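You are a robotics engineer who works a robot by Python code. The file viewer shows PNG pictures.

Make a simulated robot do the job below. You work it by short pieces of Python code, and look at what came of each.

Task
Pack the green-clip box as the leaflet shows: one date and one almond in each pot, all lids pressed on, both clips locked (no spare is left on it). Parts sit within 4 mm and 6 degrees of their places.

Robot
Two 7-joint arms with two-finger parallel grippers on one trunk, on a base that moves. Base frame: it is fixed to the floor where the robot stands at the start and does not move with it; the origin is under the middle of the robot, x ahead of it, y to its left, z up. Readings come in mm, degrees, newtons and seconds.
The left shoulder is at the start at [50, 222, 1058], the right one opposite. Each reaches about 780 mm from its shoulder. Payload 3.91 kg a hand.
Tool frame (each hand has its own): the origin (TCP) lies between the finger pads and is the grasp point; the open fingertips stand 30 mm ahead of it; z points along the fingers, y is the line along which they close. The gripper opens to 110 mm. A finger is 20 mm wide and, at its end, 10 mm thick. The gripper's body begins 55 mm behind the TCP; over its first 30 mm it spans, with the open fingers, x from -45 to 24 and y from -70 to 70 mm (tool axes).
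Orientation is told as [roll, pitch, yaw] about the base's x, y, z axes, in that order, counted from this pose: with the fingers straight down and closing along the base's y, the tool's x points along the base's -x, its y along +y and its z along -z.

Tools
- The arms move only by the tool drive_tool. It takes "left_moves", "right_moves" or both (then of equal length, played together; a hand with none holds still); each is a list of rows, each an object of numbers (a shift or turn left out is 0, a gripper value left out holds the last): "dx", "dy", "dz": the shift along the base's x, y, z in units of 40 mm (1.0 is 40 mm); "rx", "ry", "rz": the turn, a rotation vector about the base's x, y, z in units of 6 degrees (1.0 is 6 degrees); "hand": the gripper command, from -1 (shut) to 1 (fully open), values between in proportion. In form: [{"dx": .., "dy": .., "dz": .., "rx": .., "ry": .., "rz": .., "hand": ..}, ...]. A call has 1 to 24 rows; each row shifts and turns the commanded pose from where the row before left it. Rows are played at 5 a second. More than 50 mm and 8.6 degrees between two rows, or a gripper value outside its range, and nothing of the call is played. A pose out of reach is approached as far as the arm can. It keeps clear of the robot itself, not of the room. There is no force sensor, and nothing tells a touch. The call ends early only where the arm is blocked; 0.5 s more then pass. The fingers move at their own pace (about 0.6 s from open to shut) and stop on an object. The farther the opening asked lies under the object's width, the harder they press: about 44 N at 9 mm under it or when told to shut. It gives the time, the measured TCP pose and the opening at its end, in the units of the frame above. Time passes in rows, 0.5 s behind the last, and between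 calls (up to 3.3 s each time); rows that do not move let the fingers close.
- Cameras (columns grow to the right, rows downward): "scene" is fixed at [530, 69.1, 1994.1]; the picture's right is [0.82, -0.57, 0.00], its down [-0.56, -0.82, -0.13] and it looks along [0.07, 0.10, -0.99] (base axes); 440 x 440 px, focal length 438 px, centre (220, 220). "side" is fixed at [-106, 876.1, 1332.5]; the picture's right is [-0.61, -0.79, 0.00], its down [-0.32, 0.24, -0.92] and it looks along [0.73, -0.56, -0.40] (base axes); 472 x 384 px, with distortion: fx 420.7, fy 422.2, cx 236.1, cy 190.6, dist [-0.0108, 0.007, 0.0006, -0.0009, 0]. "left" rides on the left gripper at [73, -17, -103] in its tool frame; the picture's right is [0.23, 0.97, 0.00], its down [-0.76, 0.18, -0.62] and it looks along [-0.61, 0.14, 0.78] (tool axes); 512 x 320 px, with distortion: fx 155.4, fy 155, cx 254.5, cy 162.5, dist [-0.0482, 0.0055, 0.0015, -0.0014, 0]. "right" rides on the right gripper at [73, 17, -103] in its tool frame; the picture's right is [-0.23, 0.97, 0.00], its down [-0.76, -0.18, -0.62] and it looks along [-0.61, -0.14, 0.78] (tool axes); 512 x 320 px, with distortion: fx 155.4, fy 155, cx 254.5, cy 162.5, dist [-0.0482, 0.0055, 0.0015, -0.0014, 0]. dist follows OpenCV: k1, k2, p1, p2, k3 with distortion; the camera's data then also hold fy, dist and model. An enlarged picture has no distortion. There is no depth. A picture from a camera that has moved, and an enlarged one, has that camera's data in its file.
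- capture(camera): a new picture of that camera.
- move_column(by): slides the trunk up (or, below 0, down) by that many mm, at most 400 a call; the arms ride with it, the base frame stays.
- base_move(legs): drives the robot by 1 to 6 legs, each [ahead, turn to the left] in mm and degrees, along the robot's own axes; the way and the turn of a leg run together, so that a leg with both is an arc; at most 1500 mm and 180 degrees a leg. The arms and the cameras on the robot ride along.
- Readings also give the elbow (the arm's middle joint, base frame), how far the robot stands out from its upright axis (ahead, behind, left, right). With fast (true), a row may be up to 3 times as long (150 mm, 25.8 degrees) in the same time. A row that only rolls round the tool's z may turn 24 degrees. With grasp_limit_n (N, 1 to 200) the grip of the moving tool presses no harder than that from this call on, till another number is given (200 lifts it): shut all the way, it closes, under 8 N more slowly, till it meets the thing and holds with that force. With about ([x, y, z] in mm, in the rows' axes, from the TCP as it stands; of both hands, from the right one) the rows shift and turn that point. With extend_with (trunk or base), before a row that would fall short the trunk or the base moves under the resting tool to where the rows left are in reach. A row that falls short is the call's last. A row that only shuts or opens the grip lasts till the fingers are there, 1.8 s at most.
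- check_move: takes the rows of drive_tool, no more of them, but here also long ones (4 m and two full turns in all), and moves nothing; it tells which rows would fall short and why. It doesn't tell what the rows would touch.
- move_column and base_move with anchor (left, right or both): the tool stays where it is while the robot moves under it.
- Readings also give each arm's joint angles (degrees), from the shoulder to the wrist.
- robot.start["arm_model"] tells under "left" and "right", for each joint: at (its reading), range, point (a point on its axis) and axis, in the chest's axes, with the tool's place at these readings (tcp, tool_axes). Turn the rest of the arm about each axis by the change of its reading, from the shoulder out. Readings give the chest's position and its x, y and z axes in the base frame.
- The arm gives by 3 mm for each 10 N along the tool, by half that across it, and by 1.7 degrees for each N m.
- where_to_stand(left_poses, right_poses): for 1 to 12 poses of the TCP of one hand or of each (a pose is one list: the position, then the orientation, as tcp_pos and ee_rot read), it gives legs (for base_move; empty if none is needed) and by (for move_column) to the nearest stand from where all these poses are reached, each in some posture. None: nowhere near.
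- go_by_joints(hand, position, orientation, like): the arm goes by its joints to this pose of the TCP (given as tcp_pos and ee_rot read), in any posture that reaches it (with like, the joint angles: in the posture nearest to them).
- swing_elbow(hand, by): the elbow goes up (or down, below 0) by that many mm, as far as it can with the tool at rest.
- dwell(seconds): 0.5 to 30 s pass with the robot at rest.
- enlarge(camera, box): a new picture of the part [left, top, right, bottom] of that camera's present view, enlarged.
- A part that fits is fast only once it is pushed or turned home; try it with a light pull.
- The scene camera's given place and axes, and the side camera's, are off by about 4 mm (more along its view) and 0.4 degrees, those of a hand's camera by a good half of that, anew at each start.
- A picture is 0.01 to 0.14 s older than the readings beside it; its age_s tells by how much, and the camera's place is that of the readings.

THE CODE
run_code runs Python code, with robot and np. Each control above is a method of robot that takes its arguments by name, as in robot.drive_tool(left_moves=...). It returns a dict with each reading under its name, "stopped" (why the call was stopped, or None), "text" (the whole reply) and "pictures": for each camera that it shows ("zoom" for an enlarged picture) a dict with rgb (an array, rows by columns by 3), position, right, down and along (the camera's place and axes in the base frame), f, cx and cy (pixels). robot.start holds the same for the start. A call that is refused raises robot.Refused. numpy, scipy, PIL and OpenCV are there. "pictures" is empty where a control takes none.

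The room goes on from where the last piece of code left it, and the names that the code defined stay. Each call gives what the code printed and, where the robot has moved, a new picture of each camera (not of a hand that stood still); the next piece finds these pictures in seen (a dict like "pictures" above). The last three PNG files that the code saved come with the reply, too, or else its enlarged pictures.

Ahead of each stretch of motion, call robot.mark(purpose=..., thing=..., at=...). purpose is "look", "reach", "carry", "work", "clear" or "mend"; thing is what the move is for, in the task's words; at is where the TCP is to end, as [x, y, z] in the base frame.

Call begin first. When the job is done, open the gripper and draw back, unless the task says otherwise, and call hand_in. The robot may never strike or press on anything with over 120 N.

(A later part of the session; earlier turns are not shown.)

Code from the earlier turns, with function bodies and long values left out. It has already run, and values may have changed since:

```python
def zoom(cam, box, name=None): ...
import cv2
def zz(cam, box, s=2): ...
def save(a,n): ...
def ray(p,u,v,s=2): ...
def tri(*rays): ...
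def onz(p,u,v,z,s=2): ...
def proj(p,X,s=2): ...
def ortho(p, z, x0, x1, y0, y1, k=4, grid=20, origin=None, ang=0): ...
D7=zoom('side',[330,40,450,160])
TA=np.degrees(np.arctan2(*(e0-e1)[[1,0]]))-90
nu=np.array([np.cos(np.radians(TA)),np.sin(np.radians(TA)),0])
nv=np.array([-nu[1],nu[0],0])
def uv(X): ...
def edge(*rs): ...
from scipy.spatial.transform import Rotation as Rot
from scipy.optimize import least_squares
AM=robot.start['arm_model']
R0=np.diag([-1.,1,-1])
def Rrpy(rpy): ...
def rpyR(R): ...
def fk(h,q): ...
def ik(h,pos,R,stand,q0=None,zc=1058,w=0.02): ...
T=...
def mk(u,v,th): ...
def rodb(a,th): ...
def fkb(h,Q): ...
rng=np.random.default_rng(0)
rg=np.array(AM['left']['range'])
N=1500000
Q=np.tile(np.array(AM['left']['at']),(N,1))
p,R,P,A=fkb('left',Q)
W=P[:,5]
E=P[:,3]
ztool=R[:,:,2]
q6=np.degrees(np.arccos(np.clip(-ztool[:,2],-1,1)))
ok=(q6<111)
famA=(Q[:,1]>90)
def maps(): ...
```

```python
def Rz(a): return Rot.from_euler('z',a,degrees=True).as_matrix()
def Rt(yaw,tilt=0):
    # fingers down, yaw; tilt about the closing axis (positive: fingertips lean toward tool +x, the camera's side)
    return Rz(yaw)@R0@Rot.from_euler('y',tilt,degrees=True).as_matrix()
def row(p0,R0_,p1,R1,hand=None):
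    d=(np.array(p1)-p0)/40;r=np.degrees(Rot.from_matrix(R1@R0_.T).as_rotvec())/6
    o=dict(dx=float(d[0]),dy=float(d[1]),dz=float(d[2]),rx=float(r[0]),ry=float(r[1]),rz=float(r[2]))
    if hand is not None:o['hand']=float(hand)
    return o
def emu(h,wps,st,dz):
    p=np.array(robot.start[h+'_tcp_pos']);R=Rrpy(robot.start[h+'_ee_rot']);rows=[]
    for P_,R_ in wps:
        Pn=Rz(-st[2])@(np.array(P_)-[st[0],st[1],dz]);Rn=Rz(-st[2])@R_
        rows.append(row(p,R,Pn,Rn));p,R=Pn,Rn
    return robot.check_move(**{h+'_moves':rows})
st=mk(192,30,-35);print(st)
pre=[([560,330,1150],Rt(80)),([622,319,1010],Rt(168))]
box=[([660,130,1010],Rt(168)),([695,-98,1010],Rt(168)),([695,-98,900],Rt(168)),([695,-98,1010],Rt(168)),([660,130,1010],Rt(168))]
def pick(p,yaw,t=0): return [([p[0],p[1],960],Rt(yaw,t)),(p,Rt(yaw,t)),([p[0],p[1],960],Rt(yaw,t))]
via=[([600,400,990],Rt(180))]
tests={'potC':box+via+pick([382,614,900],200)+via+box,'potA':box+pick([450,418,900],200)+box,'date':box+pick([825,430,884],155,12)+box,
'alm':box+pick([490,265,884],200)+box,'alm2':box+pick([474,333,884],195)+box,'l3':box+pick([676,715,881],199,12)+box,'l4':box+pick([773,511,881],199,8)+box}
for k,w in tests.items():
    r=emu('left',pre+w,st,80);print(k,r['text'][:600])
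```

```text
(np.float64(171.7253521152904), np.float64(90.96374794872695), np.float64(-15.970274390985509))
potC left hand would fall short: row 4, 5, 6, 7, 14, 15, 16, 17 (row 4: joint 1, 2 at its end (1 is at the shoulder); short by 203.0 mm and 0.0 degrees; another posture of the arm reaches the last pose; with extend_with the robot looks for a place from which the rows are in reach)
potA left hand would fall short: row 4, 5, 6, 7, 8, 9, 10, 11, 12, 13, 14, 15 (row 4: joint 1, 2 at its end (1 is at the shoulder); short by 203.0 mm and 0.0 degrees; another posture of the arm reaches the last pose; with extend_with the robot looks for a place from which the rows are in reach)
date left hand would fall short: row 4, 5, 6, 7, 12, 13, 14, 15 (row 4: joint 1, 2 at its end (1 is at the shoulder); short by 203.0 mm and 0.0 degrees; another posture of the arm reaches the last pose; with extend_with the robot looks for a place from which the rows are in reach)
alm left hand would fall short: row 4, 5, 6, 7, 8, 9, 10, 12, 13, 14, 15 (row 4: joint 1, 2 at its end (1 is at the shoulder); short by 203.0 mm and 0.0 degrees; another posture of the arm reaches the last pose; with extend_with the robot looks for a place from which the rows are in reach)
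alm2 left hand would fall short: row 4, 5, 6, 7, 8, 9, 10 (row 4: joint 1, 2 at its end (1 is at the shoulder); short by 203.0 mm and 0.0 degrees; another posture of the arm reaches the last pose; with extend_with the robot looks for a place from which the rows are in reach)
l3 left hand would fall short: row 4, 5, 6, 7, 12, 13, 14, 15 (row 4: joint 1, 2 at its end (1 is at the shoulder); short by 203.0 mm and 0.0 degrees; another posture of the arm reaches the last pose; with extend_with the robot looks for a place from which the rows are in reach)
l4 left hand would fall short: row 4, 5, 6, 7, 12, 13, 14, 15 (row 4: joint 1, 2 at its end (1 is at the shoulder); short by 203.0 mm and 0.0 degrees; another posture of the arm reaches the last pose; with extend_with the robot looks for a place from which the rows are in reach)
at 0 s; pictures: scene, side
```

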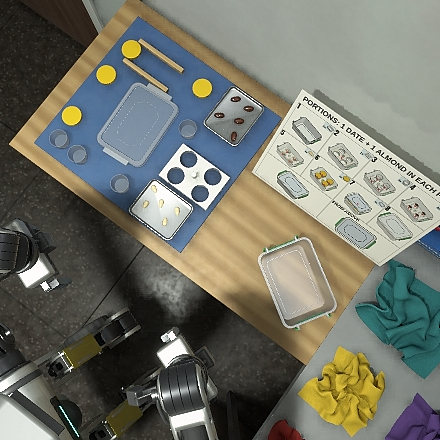

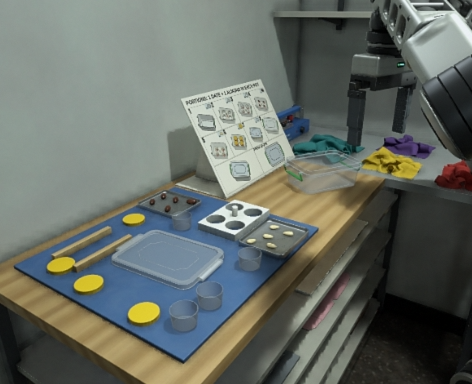

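```python
for h in ('left','right'):
    p,R,P,A=fkb(h,np.zeros((1,7)));print(h,A[0].round(2).tolist(),P[0].round(1).tolist())
def aik(h,pc,Rc,psi):
    # psi: 0 elbow up, + toward the outside (left arm: left of the shoulder-wrist line)
    _,Rzr,P0,A0=[x[0] for x in fkb(h,np.zeros((1,7)))]
    S=P0[1];E0=P0[3];W0=P0[5];Wt=pc-Rc[:,2]*190.0
    D=np.linalg.norm(Wt-S)
    qs=np.arange(8,144.01,.05);Ws=rodb(A0[3],np.radians(qs))@(W0-E0)+E0-S;ds=np.linalg.norm(Ws,axis=1)
    if D>ds.max() or D<ds.min(): return None
    i=np.argmin(abs(ds-D));q4=qs[i];w0=Ws[i]/ds[i];e0=E0-S;e0=e0-w0*(e0@w0);e0/=np.linalg.norm(e0)
    w=(Wt-S)/D;up=np.array([0,0,1.])-w*w[2];up/=np.linalg.norm(up);lf=np.cross(up,w)*(1 if h=='left' else -1)
    e=np.cos(np.radians(psi))[:,None]*up+np.sin(np.radians(psi))[:,None]*lf
    M=np.stack([np.tile(w,(len(e),1)),e,np.cross(w,e)],2)@np.stack([w0,e0,np.cross(w0,e0)],0)
    ang=Rot.from_matrix(M).as_euler('YXZ',degrees=True)*[A0[0][1],A0[1][0],A0[2][2]]
    R4=M@rodb(A0[3],np.radians([q4]))[0]
    Mw=np.transpose(R4,(0,2,1))@(Rc@Rzr.T)
    an2=Rot.from_matrix(Mw).as_euler('ZYZ',degrees=True)*[A0[4][2],A0[5][1],A0[6][2]]
    wr=lambda a:(a+180)%360-180
    neg=an2[:,1]<0;an2[neg]=np.c_[an2[neg,0]+180,-an2[neg,1],an2[neg,2]+180]
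    B=np.c_[ang,np.full(len(e),q4),wr(an2)];Aa=B.copy();Aa[:,0]=wr(B[:,0]+180);Aa[:,1]=180-B[:,1];Aa[:,2]=wr(B[:,2]+180)
    return B,Aa,(M@(E0-S))+S
import warnings;warnings.filterwarnings('ignore')
def spans(m,psi):
    o=[];s=None
    for i,x in enumerate(list(m)+[False]):
        if x and s is None:s=psi[i]
        if not x and s is not None:o.append((int(s),int(psi[i-1])));s=None
    return o
def feas(h,p,R,st,zc,show=True):
    psi=np.arange(-110,111,2.)
    r=aik(h,Rz(-st[2])@(np.array(p,float)-[st[0],st[1],zc]),Rz(-st[2])@R,psi)
    if r is None:return 'out'
    rg=np.array(AM[h]['range']);s=''
    for n,Q in zip('BA',r[:2]):
        mg=np.minimum(Q-rg[:,0],rg[:,1]-Q);m=(mg.min(1)>0)
        s+=' %s %s'%(n,spans(m,psi))
        if m.any(): i=np.argmax(np.delete(mg,3,1).min(1)); s+=str(Q[i].round().astype(int))
    return s
TT={'boxFR':([695,-98,900],168,0),'boxFRup':([695,-98,1000],168,0),'boxNL':([658,-8,900],168,0),'ins':([622,319,905],198,0),'potA':([450,418,900],200,0),'potAup':([450,418,960],200,0),'potB':([400,549,900],200,0),'potC':([382,614,900],200,0),'potCup':([382,614,970],200,0),'potD':([679,434,900],200,0),
'l1':([445,650,881],200,0),'l2':([585,695,881],200,0),'l3':([676,715,881],199,12),'l4':([775,512,881],199,6),'d1':([828,434,884],155,12),'d3':([772,352,884],220,0),'a1':([490,265,884],220,0),'a2':([474,333,884],195,0),'a3':([510,311,884],215,0),'a3up':([510,311,950],215,0),'tab':([480,487,884],202,0),'tabR':([652,-150,950],258,0)}
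for st_,zc in ((mk(192,30,-35),1138),(mk(210,60,-25),1178)):
    print(np.round(st_),zc)
    for k,(p,y,t) in TT.items(): print('%8s'%k,feas('left',p,Rt(y,t),st_,zc))
```

```text
left [[0.0, -1.0, 0.0], [1.0, 0.0, -0.0], [0.0, 0.0, 1.0], [-0.0, -1.0, 0.0], [0.0, -0.0, 1.0], [-0.0, -1.0, -0.0], [0.0, -0.0, 1.0]] [[50.0, 157.8, 0.0], [50.0, 222.2, 0.0], [49.9, 222.1, -89.3], [70.0, 222.2, -297.6], [49.9, 222.2, -389.8], [49.9, 222.2, -585.6], [49.8, 222.2, -640.6]]
right [[0.0, -1.0, 0.0], [-1.0, 0.0, 0.0], [-0.0, 0.0, -1.0], [0.0, -1.0, -0.0], [-0.0, 0.0, -1.0], [-0.0, -1.0, -0.0], [-0.0, 0.0, -1.0]] [[50.0, -157.8, 0.0], [50.0, -222.2, 0.0], [50.0, -222.3, -89.3], [70.1, -222.3, -297.6], [50.1, -222.3, -389.7], [50.2, -222.2, -585.6], [50.2, -222.2, -640.6]]
[172.  91. -16.] 1138
   boxFR  B [(30, 110)][ 85 -10 -90  35 -93  86  49] A []
 boxFRup  B [(24, 110)][ 96 -10 -89  35 -86  94  49] A []
   boxNL  B [(28, 110)][  94   14 -106   77  -83   77   65] A []
     ins  B [(-50, -32), (70, 110)][ 101   76 -111  116  -92   80   73] A [(26, 76)][-39 121  17 116 -78  57  71]
    potA out
  potAup out
    potB  B [(-110, -4), (108, 110)][ 102   21  103  129   92   70 -113] A [(-16, 102)][ 41 140 -90 129 -78  42  20]
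    potC  B [(-110, -8), (110, 110)][ 121   36   99  117   78   55 -111] A [(-60, 96)][ 10 139 -90 117 -25  24 -31]
  potCup  B [(-110, -10)][ 122   30   87  117   71   66 -108] A [(74, 110)][108 145 -86 117 -97 109   7]
    potD  B [(-110, -16), (72, 110)][  99   82 -109   95  -90   80   49] A [(10, 78)][-36 117   6  95 -68  58  44]
      l1  B [(-110, 0), (104, 110)][ 97  34 104 102  88  72 -98] A [(-54, 110)][ 41 127 -90 102 -64  47   1]
      l2  B [(-110, 30), (90, 110)][ 94  38 107  67  79  74 -67] A [(-40, 110)][ 49 101 -76  67 -72  69   0]
      l3  B [(-110, -4), (68, 110)][ 79  88 -97  49 -77  65  -6] A [(-24, 70)][-39 101   0  49 -53  56 -11]
      l4  B [(-110, -22), (54, 110)][  88   69 -103   61  -86   72   26] A [(-8, 50)][-59 133   0  61 -28  48   9]
      d1  B [(-110, -26), (48, 110)][ 86  59 -99  54 -81  67 -16] A []
      d3  B [(-110, -30), (50, 110)][  93   57 -109   71  -83   76   69] A [(24, 46)][-61 141  16  71 -41  53  56]
      a1  B [(72, 110)][  88   78 -106  144 -105   80  124] A [(30, 76)][ -42  123   17  144 -100   54  130]
      a2 out
      a3  B [(-42, -40), (82, 110)][  77   88  -93  140 -103   80  104] A [(24, 82)][-27 107   3 140 -99  63 108]
    a3up  B [(-36, -32), (90, 110)][ 116   90 -115  142  -90   90  103] A [(30, 90)][ -4 105  -1 142 -85  75 102]
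     tab  B [(-110, 12), (100, 110)][114   8 117 129  88  52 -93] A [(0, 110)][ 64 121 -90 129 -94  65  47]
    tabR  B [(46, 110)][ 90 -19 -90  30 -90  90 143] A []
[179. 125.  -6.] 1178
   boxFR out
 boxFRup out
   boxNL  B [(28, 110)][  79   -8  -90   53 -100   84   55] A []
     ins  B [(50, 110)][  90   54 -106  107  -95   75   78] A [(42, 56)][-61 142  33 107 -75  49  75]
    potA  B [(-50, -38), (84, 110)][ -36   76   17  142 -113   87   72] A [(18, 84)][  -3   99  -25  142 -108   66   80]
  potAup out
    potB  B [(-110, 16), (100, 110)][ 105    5  119  133   99   58 -110] A [(-6, 110)][ 55 120 -90 133 -99  56  42]
    potC  B [(-110, 8), (102, 110)][  94   13  110  123   99   70 -111] A [(-22, 110)][ 49 125 -90 123 -89  49  24]
  potCup  B [(-110, 2), (108, 110)][ 129   17  107  126   70   48 -102] A [(10, 110)][ 79 131 -90 126 -89  80  20]
    potD  B [(-72, -34), (52, 110)][  90   61 -106   89  -90   74   54] A [(26, 52)][-59 139  19  89 -56  47  45]
      l1  B [(-110, 20), (94, 110)][ 89  13 110 107  97  71 -96] A [(-26, 110)][ 56 112 -90 107 -87  56  20]
      l2  B [(-110, -12), (66, 110)][ 72  86 -92  72 -85  71  11] A [(-24, 66)][-43 107   1  72 -59  55   5]
      l3  B [(-110, -24), (50, 110)][ 73  74 -92  54 -84  61   4] A []
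      l4  B [(-110, -32), (42, 110)][  82   49 -100   53  -88   69   29] A []
      d1  B [(-110, -34), (38, 110)][ 80  37 -95  41 -83  65 -16] A []
      d3  B [(-110, -36), (40, 110)][  86   35 -105   59  -83   73   69] A []
      a1  B [(50, 110)][  83   52 -107  133 -109   77  129] A [(50, 52)][ -65  145   36  133 -101   48  138]
      a2  B [(62, 110)][  82   70 -109  138 -112   75   93] A [(34, 62)][ -54  135   19  138 -107   43  106]
      a3  B [(56, 110)][  84   62 -108  131 -108   75  113] A [(40, 58)][-59 139  27 131 -98  44 121]
    a3up  B [(58, 110)][  98   64 -108  135  -95   80  112] A [(38, 72)][-50 130  34 135 -87  57 112]
     tab  B [(-80, -18), (86, 110)][ -39   66   27  129 -113   90   54] A [(8, 90)][  51   98  -78  129 -103   66   62]
    tabR out
at 0 s; pictures: none, as the robot has not moved
```

```python
CAM0=robot.start['pictures']
def camproj(cam,X,pic=None):
    p=pic or CAM0[cam]
    X=np.asarray(X,float)-p['position'];z=X@p['along'];x=X@p['right']/z;y=X@p['down']/z
    if 'dist' in p:
        k1,k2,p1,p2,k3=p['dist'];r2=x*x+y*y;g=1+k1*r2+k2*r2*r2
        x,y=x*g+2*p1*x*y+p2*(r2+2*x*x),y*g+p1*(r2+2*y*y)+2*p2*x*y
    return np.stack([x*p['f']+p['cx'],y*p.get('fy',p['f'])+p['cy']],-1)
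def look(cam,X,mag=6,pic=None):
    if pic is None and cam in('left','right'): pic=robot.capture(camera=cam)['pictures'][cam]
    H,W=CAM0[cam]['rgb'].shape[:2];u,v=camproj(cam,X,pic);w=W/mag;h=H/mag
    l=int(round(np.clip(u-w/2,0,W-w-1)));t=int(round(np.clip(v-h/2,0,H-h-1)))
    return zoom(cam,[l,t,l+int(np.ceil(w)),t+int(np.ceil(h))])
def up(p,s=2): return cv2.resize(p['rgb'],None,fx=s,fy=s,interpolation=cv2.INTER_CUBIC)
IT={'ins':[622,319,869],'alm':[503,300,858],'dat':[803,395,860],'potA':[450,418,875],'potB':[400,549,875],'potC':[382,614,875],'potD':[679,434,875],'l1':[445,650,858],'l2':[585,695,858],'l3':[681,717,858],'l4':[778,513,858],'lid':[579,528,860],'tabN':[480,487,860],'tabF':[678,570,860],'box':[677,-50,890],'clipL':[702,50,900],'clipR':[652,-155,900]}
V0={(c,k):look(c,x,6 if k not in('lid','box') else 4.4) for k,x in IT.items() for c in('scene','side')}
for k in ('alm','potA','potB','potC','l1','tabN','ins'):
    V0['left',k]=look('left',IT[k],5,CAM0['left']);V0['right',k]=look('right',IT[k],5,CAM0['right'])
def ellfit(p,X,mask):
    n,lab,stats,cen=cv2.connectedComponentsWithStats(mask.astype('u1'));u,v=proj(p,X,1);l=lab[int(v),int(u)]
    c=max(cv2.findContours((lab==l).astype('u1'),cv2.RETR_EXTERNAL,cv2.CHAIN_APPROX_NONE)[0],key=len)[:,0]+.5
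    return c
def circ(P):
    A=np.c_[2*P[:,:2],np.ones(len(P))];s=np.linalg.lstsq(A,(P[:,:2]**2).sum(1),rcond=None)[0];return s[:2],np.sqrt(s[2]+s[0]**2+s[1]**2)
def back(p,c,z): return np.array([onz(p,u,v,z,1) for u,v in c])
def ytop(p):
    a=p['rgb'].astype(int);y=(a[...,0]-a[...,2]>90)&(abs(a[...,0]-a[...,1])<45);m=np.percentile(a[...,0][y],70);return y&(a[...,0]>.86*m)
LID={}
for k in('l1','l2','l3','l4'):
    rs=[]
    for c in('scene','side'):
        p=V0[c,k];cc,r=circ(back(p,ellfit(p,IT[k],ytop(p)),858));rs.append(ray(p,*proj(p,[*cc,858],1),1));print(k,c,cc.round(1),round(r,1))
    LID[k]=tri(*rs)[0];print('   ',tri(*rs))
save(np.hstack([ortho(V0['scene','ins'],869,550,700,225,415,k=5,grid=10)]),'a.png')
save(np.hstack([ortho(V0['scene','alm'],858,440,570,240,370,k=4,grid=10),ortho(V0['scene','dat'],860,745,875,330,460,k=4,grid=10)]),'b.png')
save(np.vstack([np.hstack([ortho(V0[c,k],881.5,-35,35,-35,35,k=4,grid=10,origin=IT[k]) for k in('potA','potB','potC','potD')]) for c in('scene','side')]),'c.png')
```

```text
l1 scene [444.4 648.8] 26.1
l1 side [446.2 649.6] 26.1
    (array([444.9, 649.3, 858.5]), [0.8, 0.8])
l2 scene [584.2 694.1] 26.1
l2 side [585.7 694.6] 26.1
    (array([584.5, 694.4, 858.4]), [0.6, 0.6])
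l3 scene [680.6 716.3] 25.8
l3 side [681.8 716.8] 25.8
    (array([680.8, 716.6, 858.2]), [0.5, 0.5])
l4 scene [778.3 512.8] 26.1
l4 side [779.2 513.2] 25.9
    (array([778.5, 513.1, 858.1]), [0.4, 0.4])
at 0 s; pictures: a.png, b.png, c.png
```

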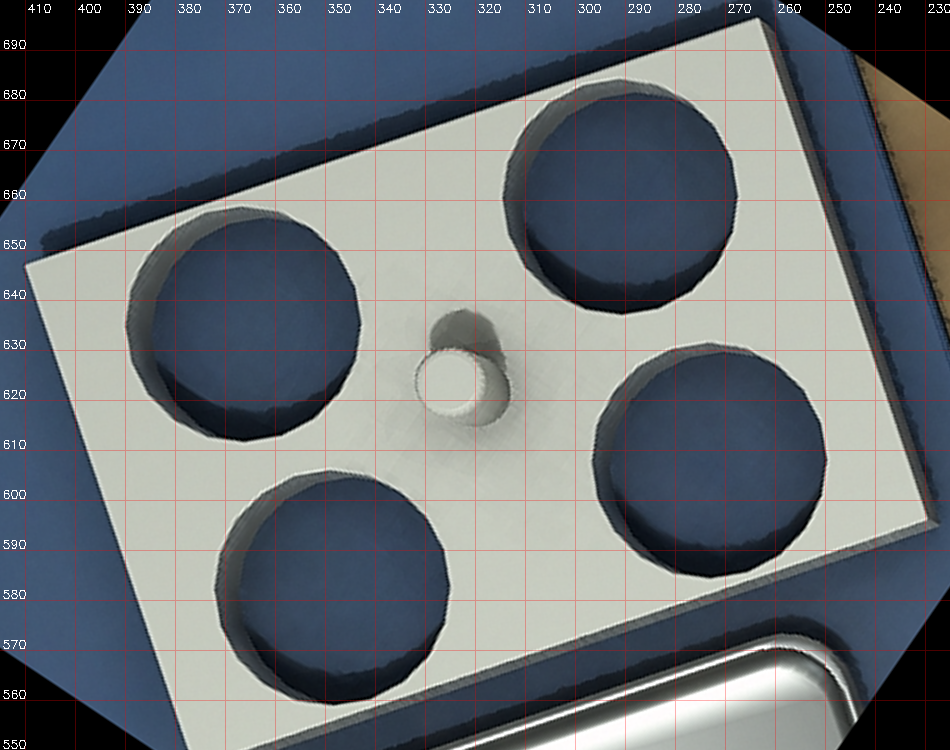

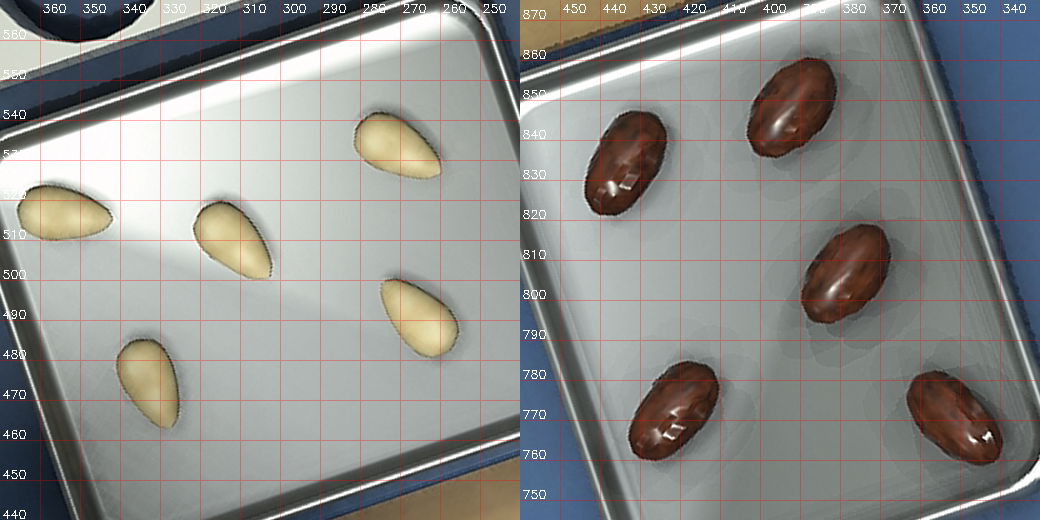

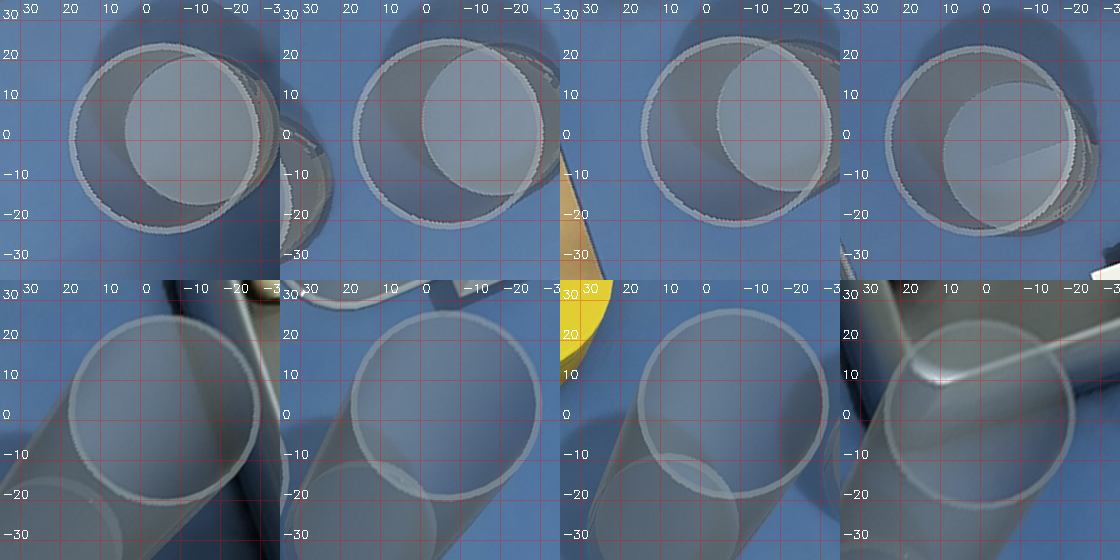

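```python
O=[579,528];A_=21.5
save(np.hstack([ortho(V0[c,'lid'],861,-120,120,-75,75,k=3.6,grid=10,origin=O,ang=A_) for c in('scene','side')]),'a.png')
save(np.vstack([ortho(V0[c,'tabN'],862,-120,-75,-70,70,k=7,grid=5,origin=O,ang=A_) for c in('scene','side','left')]),'b.png')
save(np.hstack([up(V0['left','tabN'])[:, 100:900],up(V0['right','tabN'])[:,100:900]]),'c.png')
```

```text
at 0 s; pictures: a.png, b.png, c.png
```

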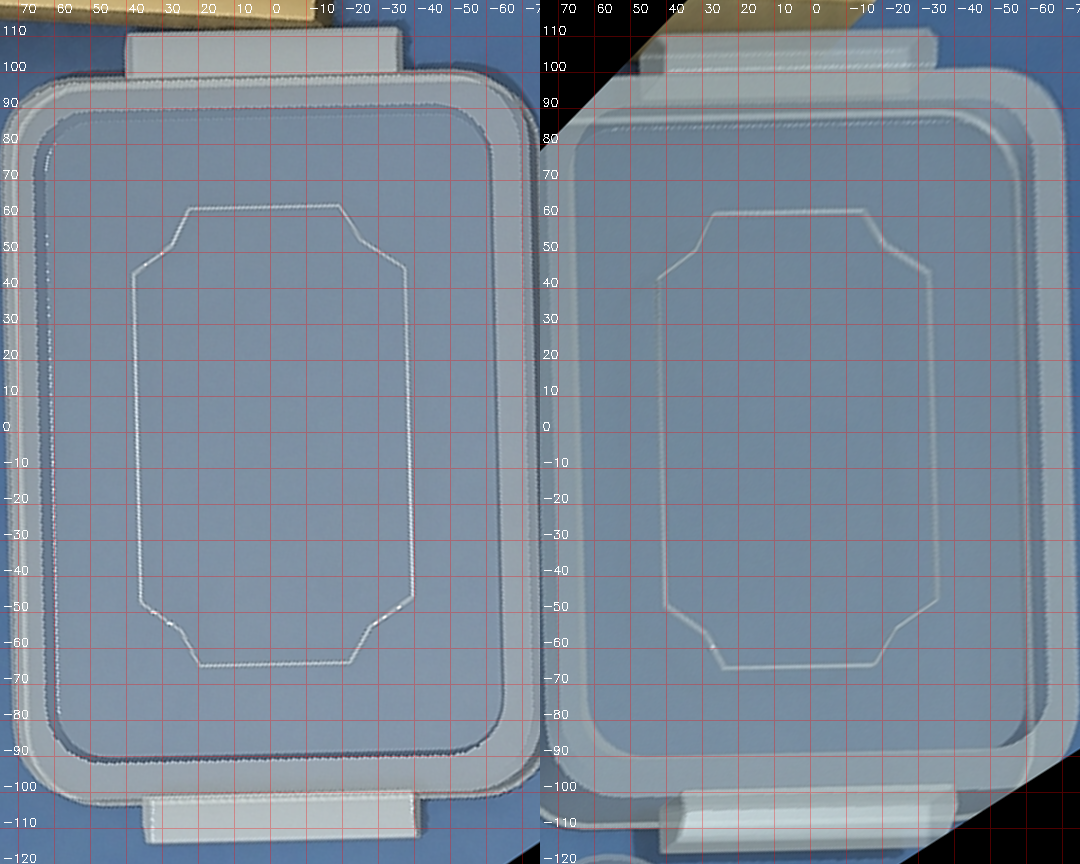

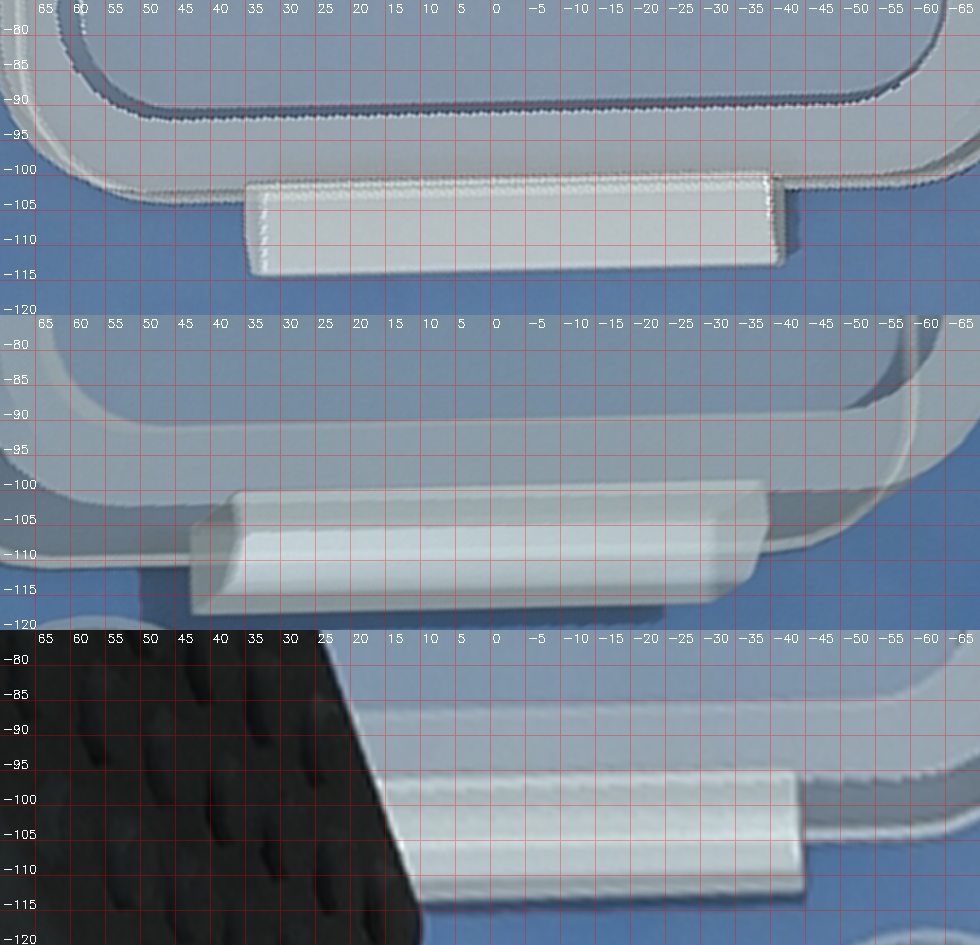

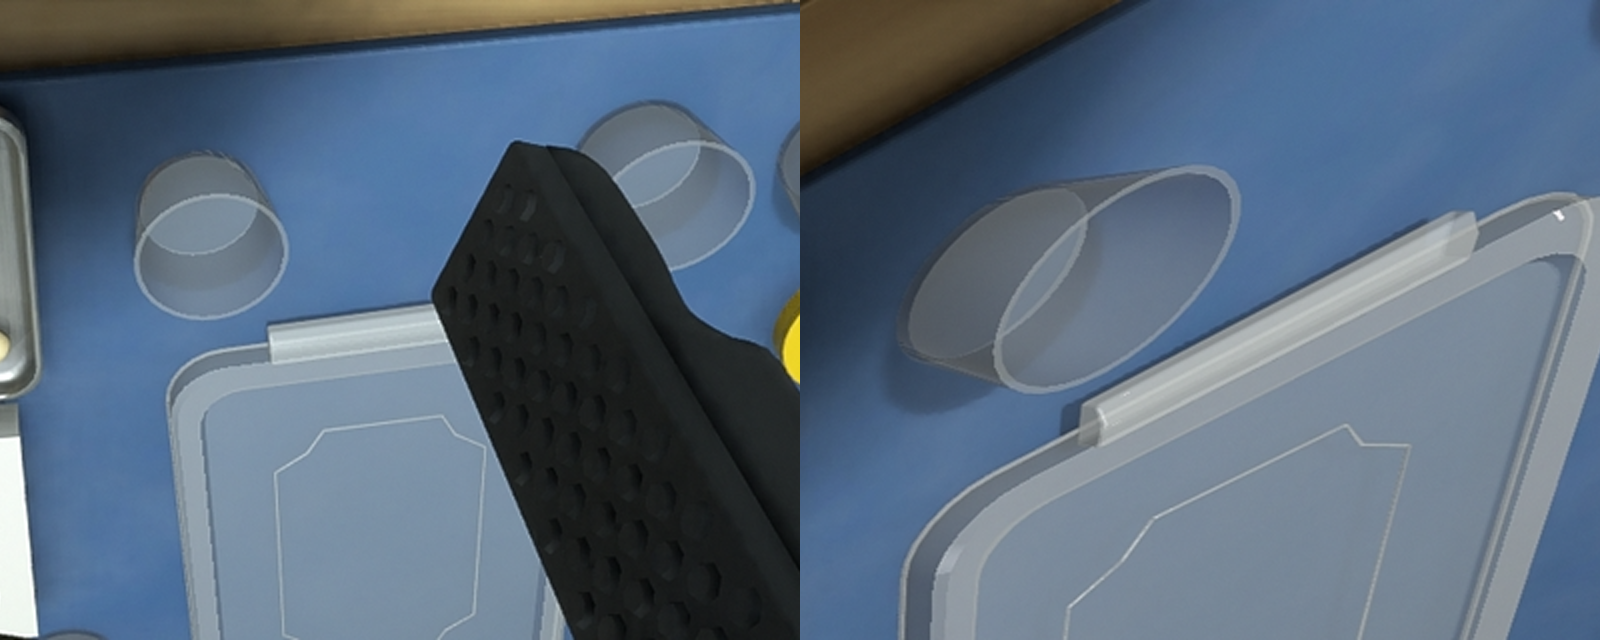

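```python
ST=mk(172,-14,-33);print(np.round(ST,1))
pre_r=Rz(-ST[2])@(np.array([621.7,319.7,1030])-[ST[0],ST[1],0]);yaw_r=198.7-ST[2]
B,Aa,El=aik('left',pre_r-[0,0,1148],Rt(yaw_r),np.array([60.,70,80,90]));print(pre_r,B.round(),El.round())
qs=np.array(robot.start['left_joint angles']);qt=B[2]
print(np.array([fk('left',qs+(qt-qs)*s)[0] for s in np.linspace(0,1,7)]).round())
LAST={}
def upd(r):
    LAST.update({k:v for k,v in r.items() if k not in('text','pictures')});return r
def show(r,hs=('left','right')):
    print('t',r['t'],'stopped',r['stopped'],'base',r['robot x, y, heading'],'chest z',r['chest position'][2])
    for h in hs: print(' ',h,r[h+'_tcp_pos'],r[h+'_ee_rot'],'w',r[h+'_grip_width'],'q',r[h+'_joint angles'],'elbow',r[h+'_elbow'])
robot.mark(purpose='reach',thing='insert',at=[621.7,319.7,1030])
r=upd(robot.move_column(by=90));show(r)
r=upd(robot.go_by_joints(hand='left',position=[float(x) for x in pre_r],orientation=[0,0,float(yaw_r-360)],like=[float(x) for x in qt]));print(r['text'])
```

```text
[167.2  42.8 -14. ]
[ 374.25303512  378.39696106 1030.        ] [[ 164.   58. -170.  110.  -63.   73.   56.]
 [ 160.   66. -161.  110.  -69.   80.   60.]
 [ 150.   73. -145.  110.  -75.   88.   62.]
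 [ 124.   78. -115.  110.  -81.   96.   64.]] [[113. 472. 150.]
 [112. 491. 114.]
 [114. 503.  76.]
 [119. 510.  37.]]
[[ 284.  287.  109.]
 [ 276.  375.   79.]
 [ 279.  418.   18.]
 [ 306.  411.  -46.]
 [ 341.  376.  -90.]
 [ 365.  354. -113.]
 [ 374.  378. -118.]]
t 1.6 stopped None base [0.8, 2.3, -0.2] chest z 1146.5
  left [284.8, 287.4, 1255.8] [0.0, 0.0, -0.1] w 110.0 q [-2.2, 127.3, 42.7, 105.9, -40.2, 109.0, -139.5] elbow [70.5, 450.2, 1335.9]
  right [402.6, -32.1, 1255.6] [0.1, 0.0, 0.0] w 109.9 q [123.9, 11.9, -79.6, 71.0, -61.5, 115.2, -111.2] elbow [292.0, -267.0, 1316.3]
t: 7.2
left_tcp_pos: [373.0, 378.2, 1029.1]
left_ee_rot: [0.0, -0.2, -147.4]
left_grip_width: 110.0
left_joint angles: [144.8, 74.5, -139.0, 110.4, -76.4, 90.1, 62.7]
left_elbow: [115.9, 502.2, 1213.2]
right_tcp_pos: [401.5, -31.1, 1256.5]
right_ee_rot: [0.1, 0.0, 0.0]
right_grip_width: 109.9
right_joint angles: [124.3, 11.9, -80.2, 71.0, -61.1, 114.9, -111.4]
right_elbow: [290.3, -262.5, 1316.1]
trunk travel left (down, up): [-390.0, 92.0]
robot x, y, heading: [0.8, 2.3, -0.2]
stands out: [452.0, 293.0, 573.0, 331.0]
chest position: [-1.1, 0.1, 1147.1]
chest axes: [[1.0, 0.0, 0.0], [0.0, 1.0, 0.0001], [0.0, -0.0001, 1.0]]
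at 7 s; pictures: scene, right, left, side
```

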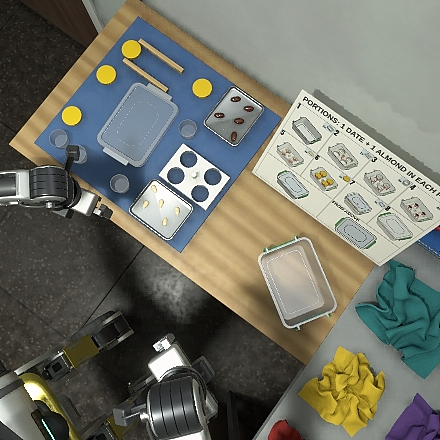

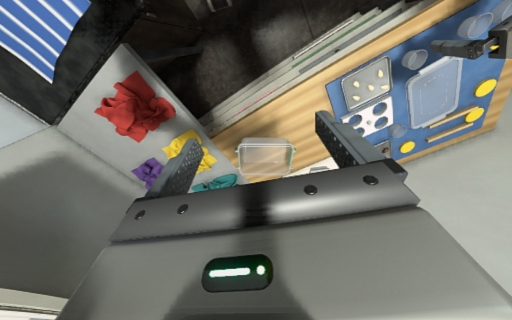

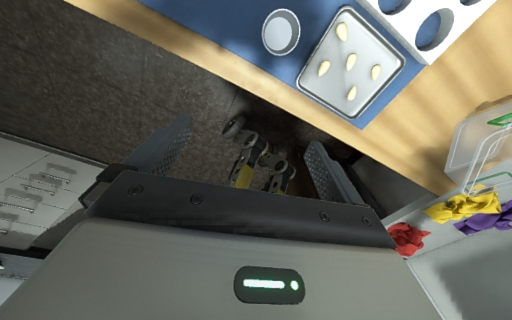

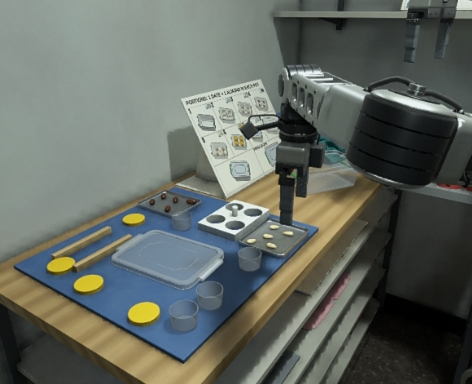

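```python
def emu(h,wps,st,dz=0):
    p=np.array(LAST[h+'_tcp_pos']);R=Rrpy(LAST[h+'_ee_rot']);rows=[]
    for P_,R_ in wps:
        Pn=Rz(-st[2])@(np.array(P_)-[st[0],st[1],dz]);Rn=Rz(-st[2])@R_
        rows.append(row(p,R,Pn,Rn));p,R=Pn,Rn
    return robot.check_move(**{h+'_moves':rows})
box=[([660,130,990],Rt(168)),([695,-98,990],Rt(168)),([695,-98,900],Rt(168)),([695,-98,990],Rt(168)),([660,130,990],Rt(168))]
via=[([590,380,970],Rt(185))]
tests={'potC':box+via+pick([384,605,900],200)+via+box,'potA':box+via+pick([450,412,900],200)+via+box,'date':box+pick([828,436,884],155,15)+box,
'alm':box+pick([490,265,884],210)+box,'alm2':box+pick([474,333,884],195)+box,'l1':box+via+pick([445,649,881],200)+via+box,'l3':box+pick([672,711,879],205,18)+box,'l4':box+pick([773,511,881],205,6)+box,
'tab':box+via+pick([478,486,884],202)+via+[([660,130,990],Rt(230)),([651,-158,990],Rt(258)),([651,-158,945],Rt(258))]}
for k,w in tests.items():
    r=emu('left',w,ST);print(k,r['text'][:500])
P1=dict(seen)
V1={('left',k):look('left',IT[k],5,seen['left']) for k in('alm','potA','ins','clipL','clipR')}
V1['side','tip']=look('side',[373,378,1010],6);V1['scene','tip']=look('scene',[373,378,1030],5)
for k in('ins','box','l2','alm','l4'):V1['right',k]=look('right',IT[k],5,seen['right'])
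POSE1=(np.array(LAST['left_tcp_pos']),Rrpy(LAST['left_ee_rot']))
save(up(V1['left','clipL']),'a.png');save(up(V1['side','tip']),'b.png');save(up(V1['scene','tip']),'c.png')
```

```text
potC every row is in reach
potA every row is in reach
date every row is in reach
alm every row is in reach
alm2 every row is in reach
l1 every row is in reach
l3 every row is in reach
l4 every row is in reach
tab every row is in reach
at 7 s; pictures: scene, side, a.png, b.png, c.png
```

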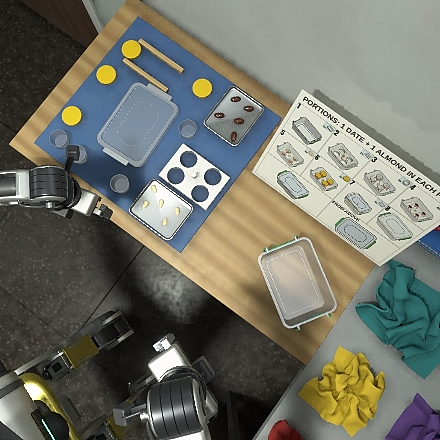

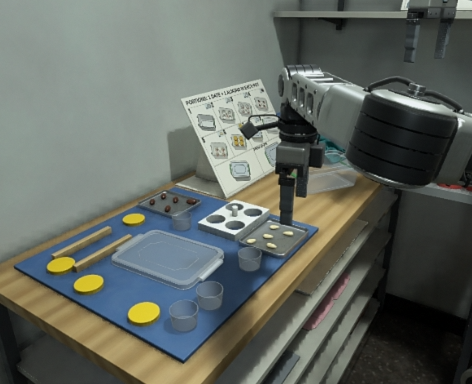

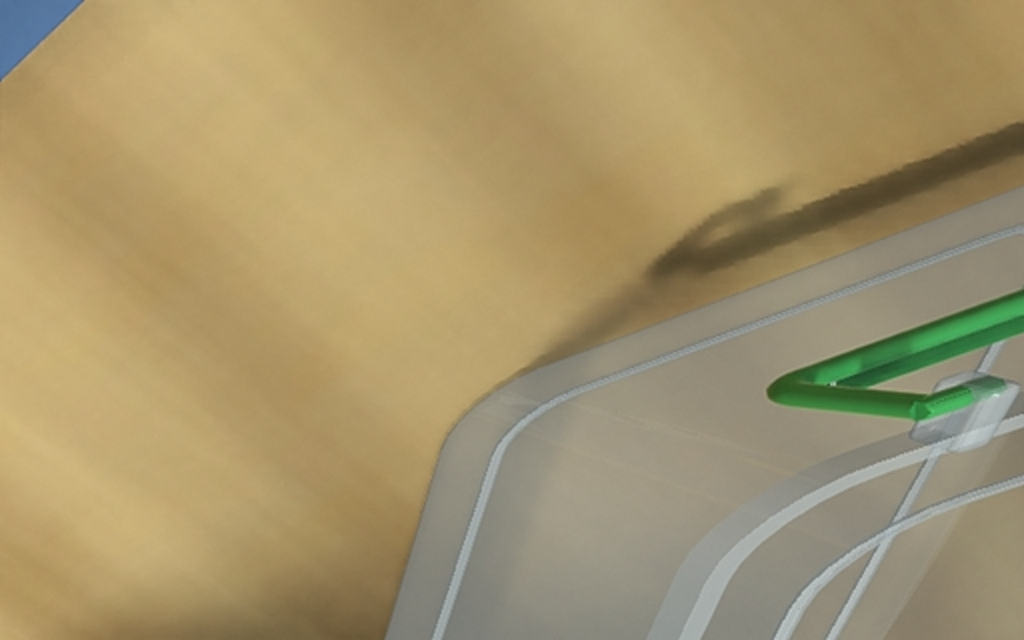

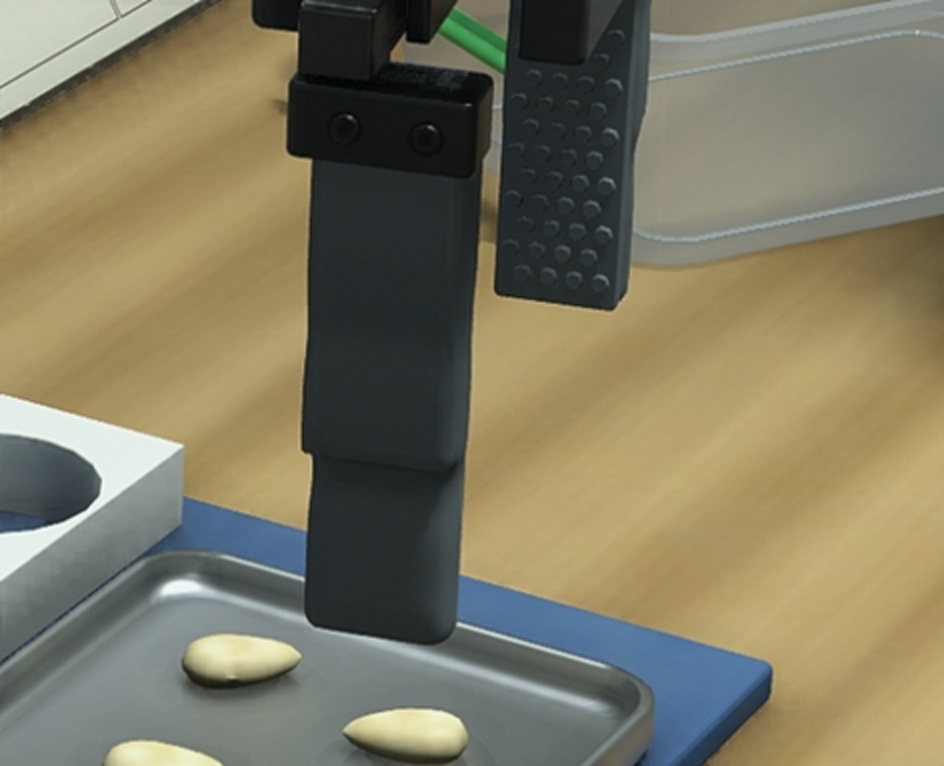

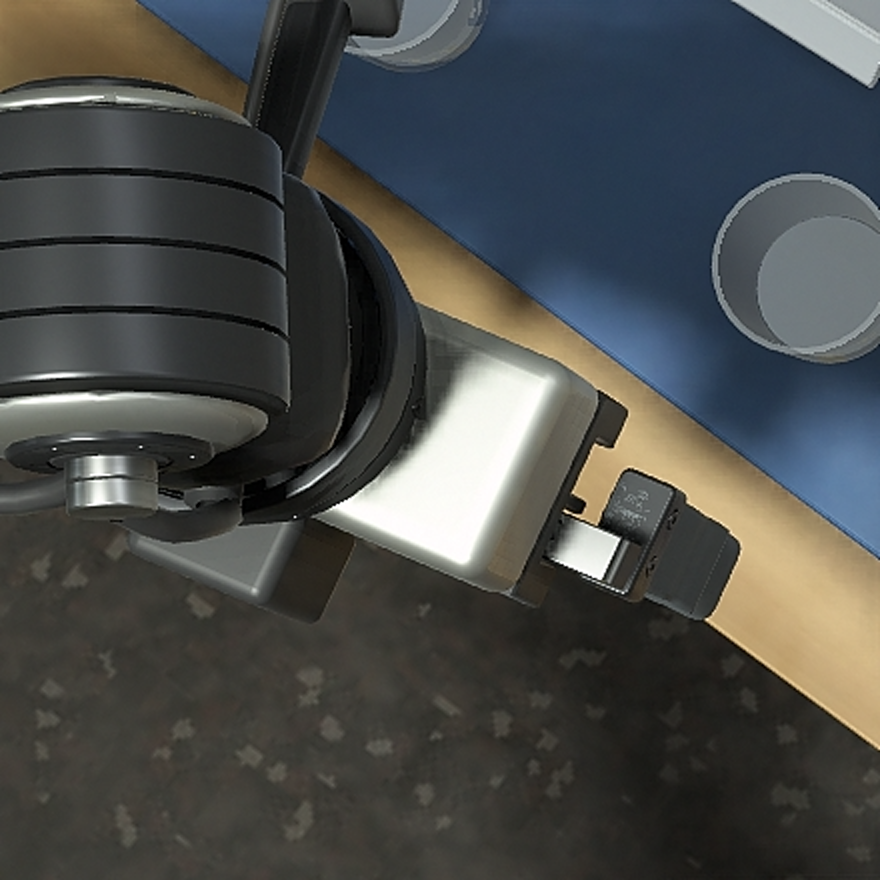

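```python
p,R=POSE1
for sx in(-10,10):
    for sy in(-65,-55,55,65): print(sx,sy,proj(V1['side','tip'],p+R@[sx,sy,30]).round())
p=np.array(robot.start['right_tcp_pos']);R=Rrpy(robot.start['right_ee_rot'])
for sx in(-10,10):
    for sy in(-65,-55,55,65): print('R',sx,sy,proj(D7,p+R@[sx,sy,30]).round())
def arcs(legs):
    x=y=h=0
    for s,a in legs:
        for i in range(200):
            h+=a/400;x+=s/200*np.cos(np.radians(h));y+=s/200*np.sin(np.radians(h));h+=a/400
    return np.array([x,y,h])
s=least_squares(lambda v:arcs([[v[0],v[1]],[v[0],v[2]]])-ST,[90,30,-44]).x;print(s)
robot.mark(purpose='reach',thing='insert',at=[621.7,319.7,1030])
r=upd(robot.base_move(legs=[[float(s[0]),float(s[1])],[float(s[0]),float(s[2])]]));print(r['text'])
```

```text
-10 -65 [431. 652.]
-10 -55 [447. 620.]
-10 55 [602. 316.]
-10 65 [615. 292.]
10 -65 [292. 629.]
10 -55 [310. 598.]
10 55 [479. 299.]
10 65 [493. 275.]
R -10 -65 [707. 372.]
R -10 -55 [693. 376.]
R -10 55 [522. 413.]
R -10 65 [505. 417.]
R 10 -65 [758. 381.]
R 10 -55 [744. 384.]
R 10 55 [574. 423.]
R 10 65 [557. 427.]
[ 88.52914131  35.68446304 -49.65473743]
t: 11.7
left_tcp_pos: [622.4, 318.9, 1030.2]
left_ee_rot: [0.1, -0.1, -161.5]
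left_grip_width: 110.0
left_joint angles: [144.7, 74.7, -138.6, 110.4, -76.6, 90.3, 62.5]
left_elbow: [400.5, 504.5, 1216.7]
right_tcp_pos: [547.8, -85.6, 1256.2]
right_ee_rot: [0.0, 0.0, -14.1]
right_grip_width: 109.9
right_joint angles: [124.2, 11.9, -80.1, 71.1, -61.2, 114.9, -111.3]
right_elbow: [386.7, -288.5, 1312.3]
trunk travel left (down, up): [-390.0, 92.0]
robot x, y, heading: [164.9, 41.6, -14.2]
stands out: [451.0, 293.0, 574.0, 331.0]
chest position: [167.5, 43.2, 1148.0]
chest axes: [[0.9697, -0.2443, 0.0003], [0.2443, 0.9697, -0.0002], [-0.0003, 0.0003, 1.0]]
at 12 s; pictures: scene, right, left, side
```

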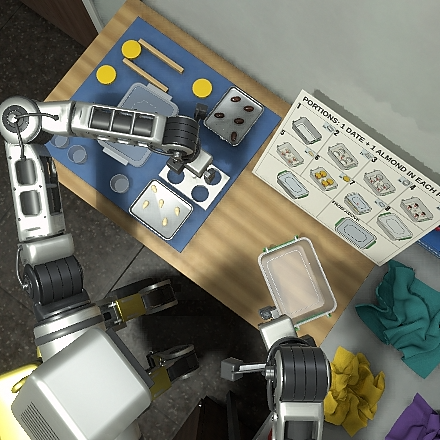

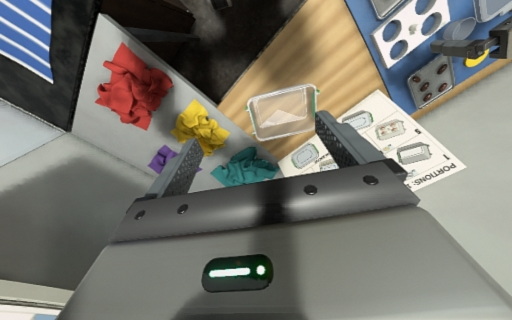

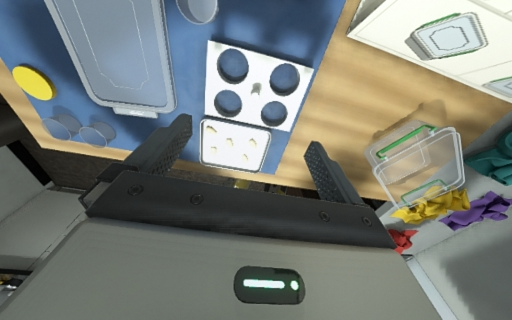

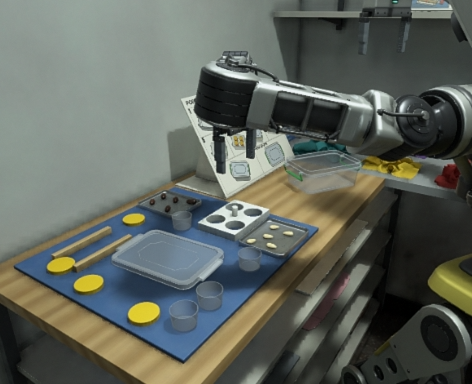

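```python
def pose(h='left'): return np.array(LAST[h+'_tcp_pos']),Rrpy(LAST[h+'_ee_rot'])
P2=dict(seen);POSE2=pose()
p,R=POSE2
def draw(pz,pts,s=2,col=(255,0,0),im=None):
    im=up(pz,s).copy() if im is None else im
    for X in pts:
        u,v=proj(pz,X,s);cv2.circle(im,(int(u),int(v)),4,col,1)
    return im
def gam(a,g=.6): return np.clip(255*(a/255.)**g,0,255).astype('u1')
V2={('left','f1'):look('left',p+R@[0,-55,30],6,seen['left']),('left','f2'):look('left',p+R@[0,55,30],6,seen['left'])}
for k in('ins','alm','tabN','l1','clipL','clipR','lid','box'):V2['left',k]=look('left',IT[k],4 if k in('ins','lid','box') else 5,seen['left'])
for k in('ins','box','dat','l4','clipL','clipR'):V2['right',k]=look('right',IT[k],5,seen['right'])
V2['side','tip']=look('side',p+R@[0,0,20],6)
tips=[p+R@[sx,sy,30] for sx in(-10,10) for sy in(-55,55)]
save(np.vstack([gam(draw(V2['left',k],tips)) for k in('f1','f2')]),'a.png')
save(ortho(V2['left','ins'],869,550,700,225,415,k=5,grid=10),'b.png')
save(draw(V2['side','tip'],tips),'c.png')
for k in('f1','f2'):print(proj(V2['left',k],tips).round())
print(proj(V2['side','tip'],tips).round())
print(R.T@(V2['left','f1']['position']-p),R.T@V2['left','f1']['along'])
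```

```text
[[ 518.  435.]
 [1743.  674.]
 [ 517.  208.]
 [1841.  489.]]
[[-781.  164.]
 [ 456.  405.]
 [-782.  -65.]
 [ 555.  219.]]
[[344. 522.]
 [660. 358.]
 [256. 500.]
 [577. 340.]]
[  72.5730691   -16.81491682 -102.45632344] [-0.60728156  0.13917139  0.78220519]
at 12 s; pictures: a.png, b.png, c.png
```

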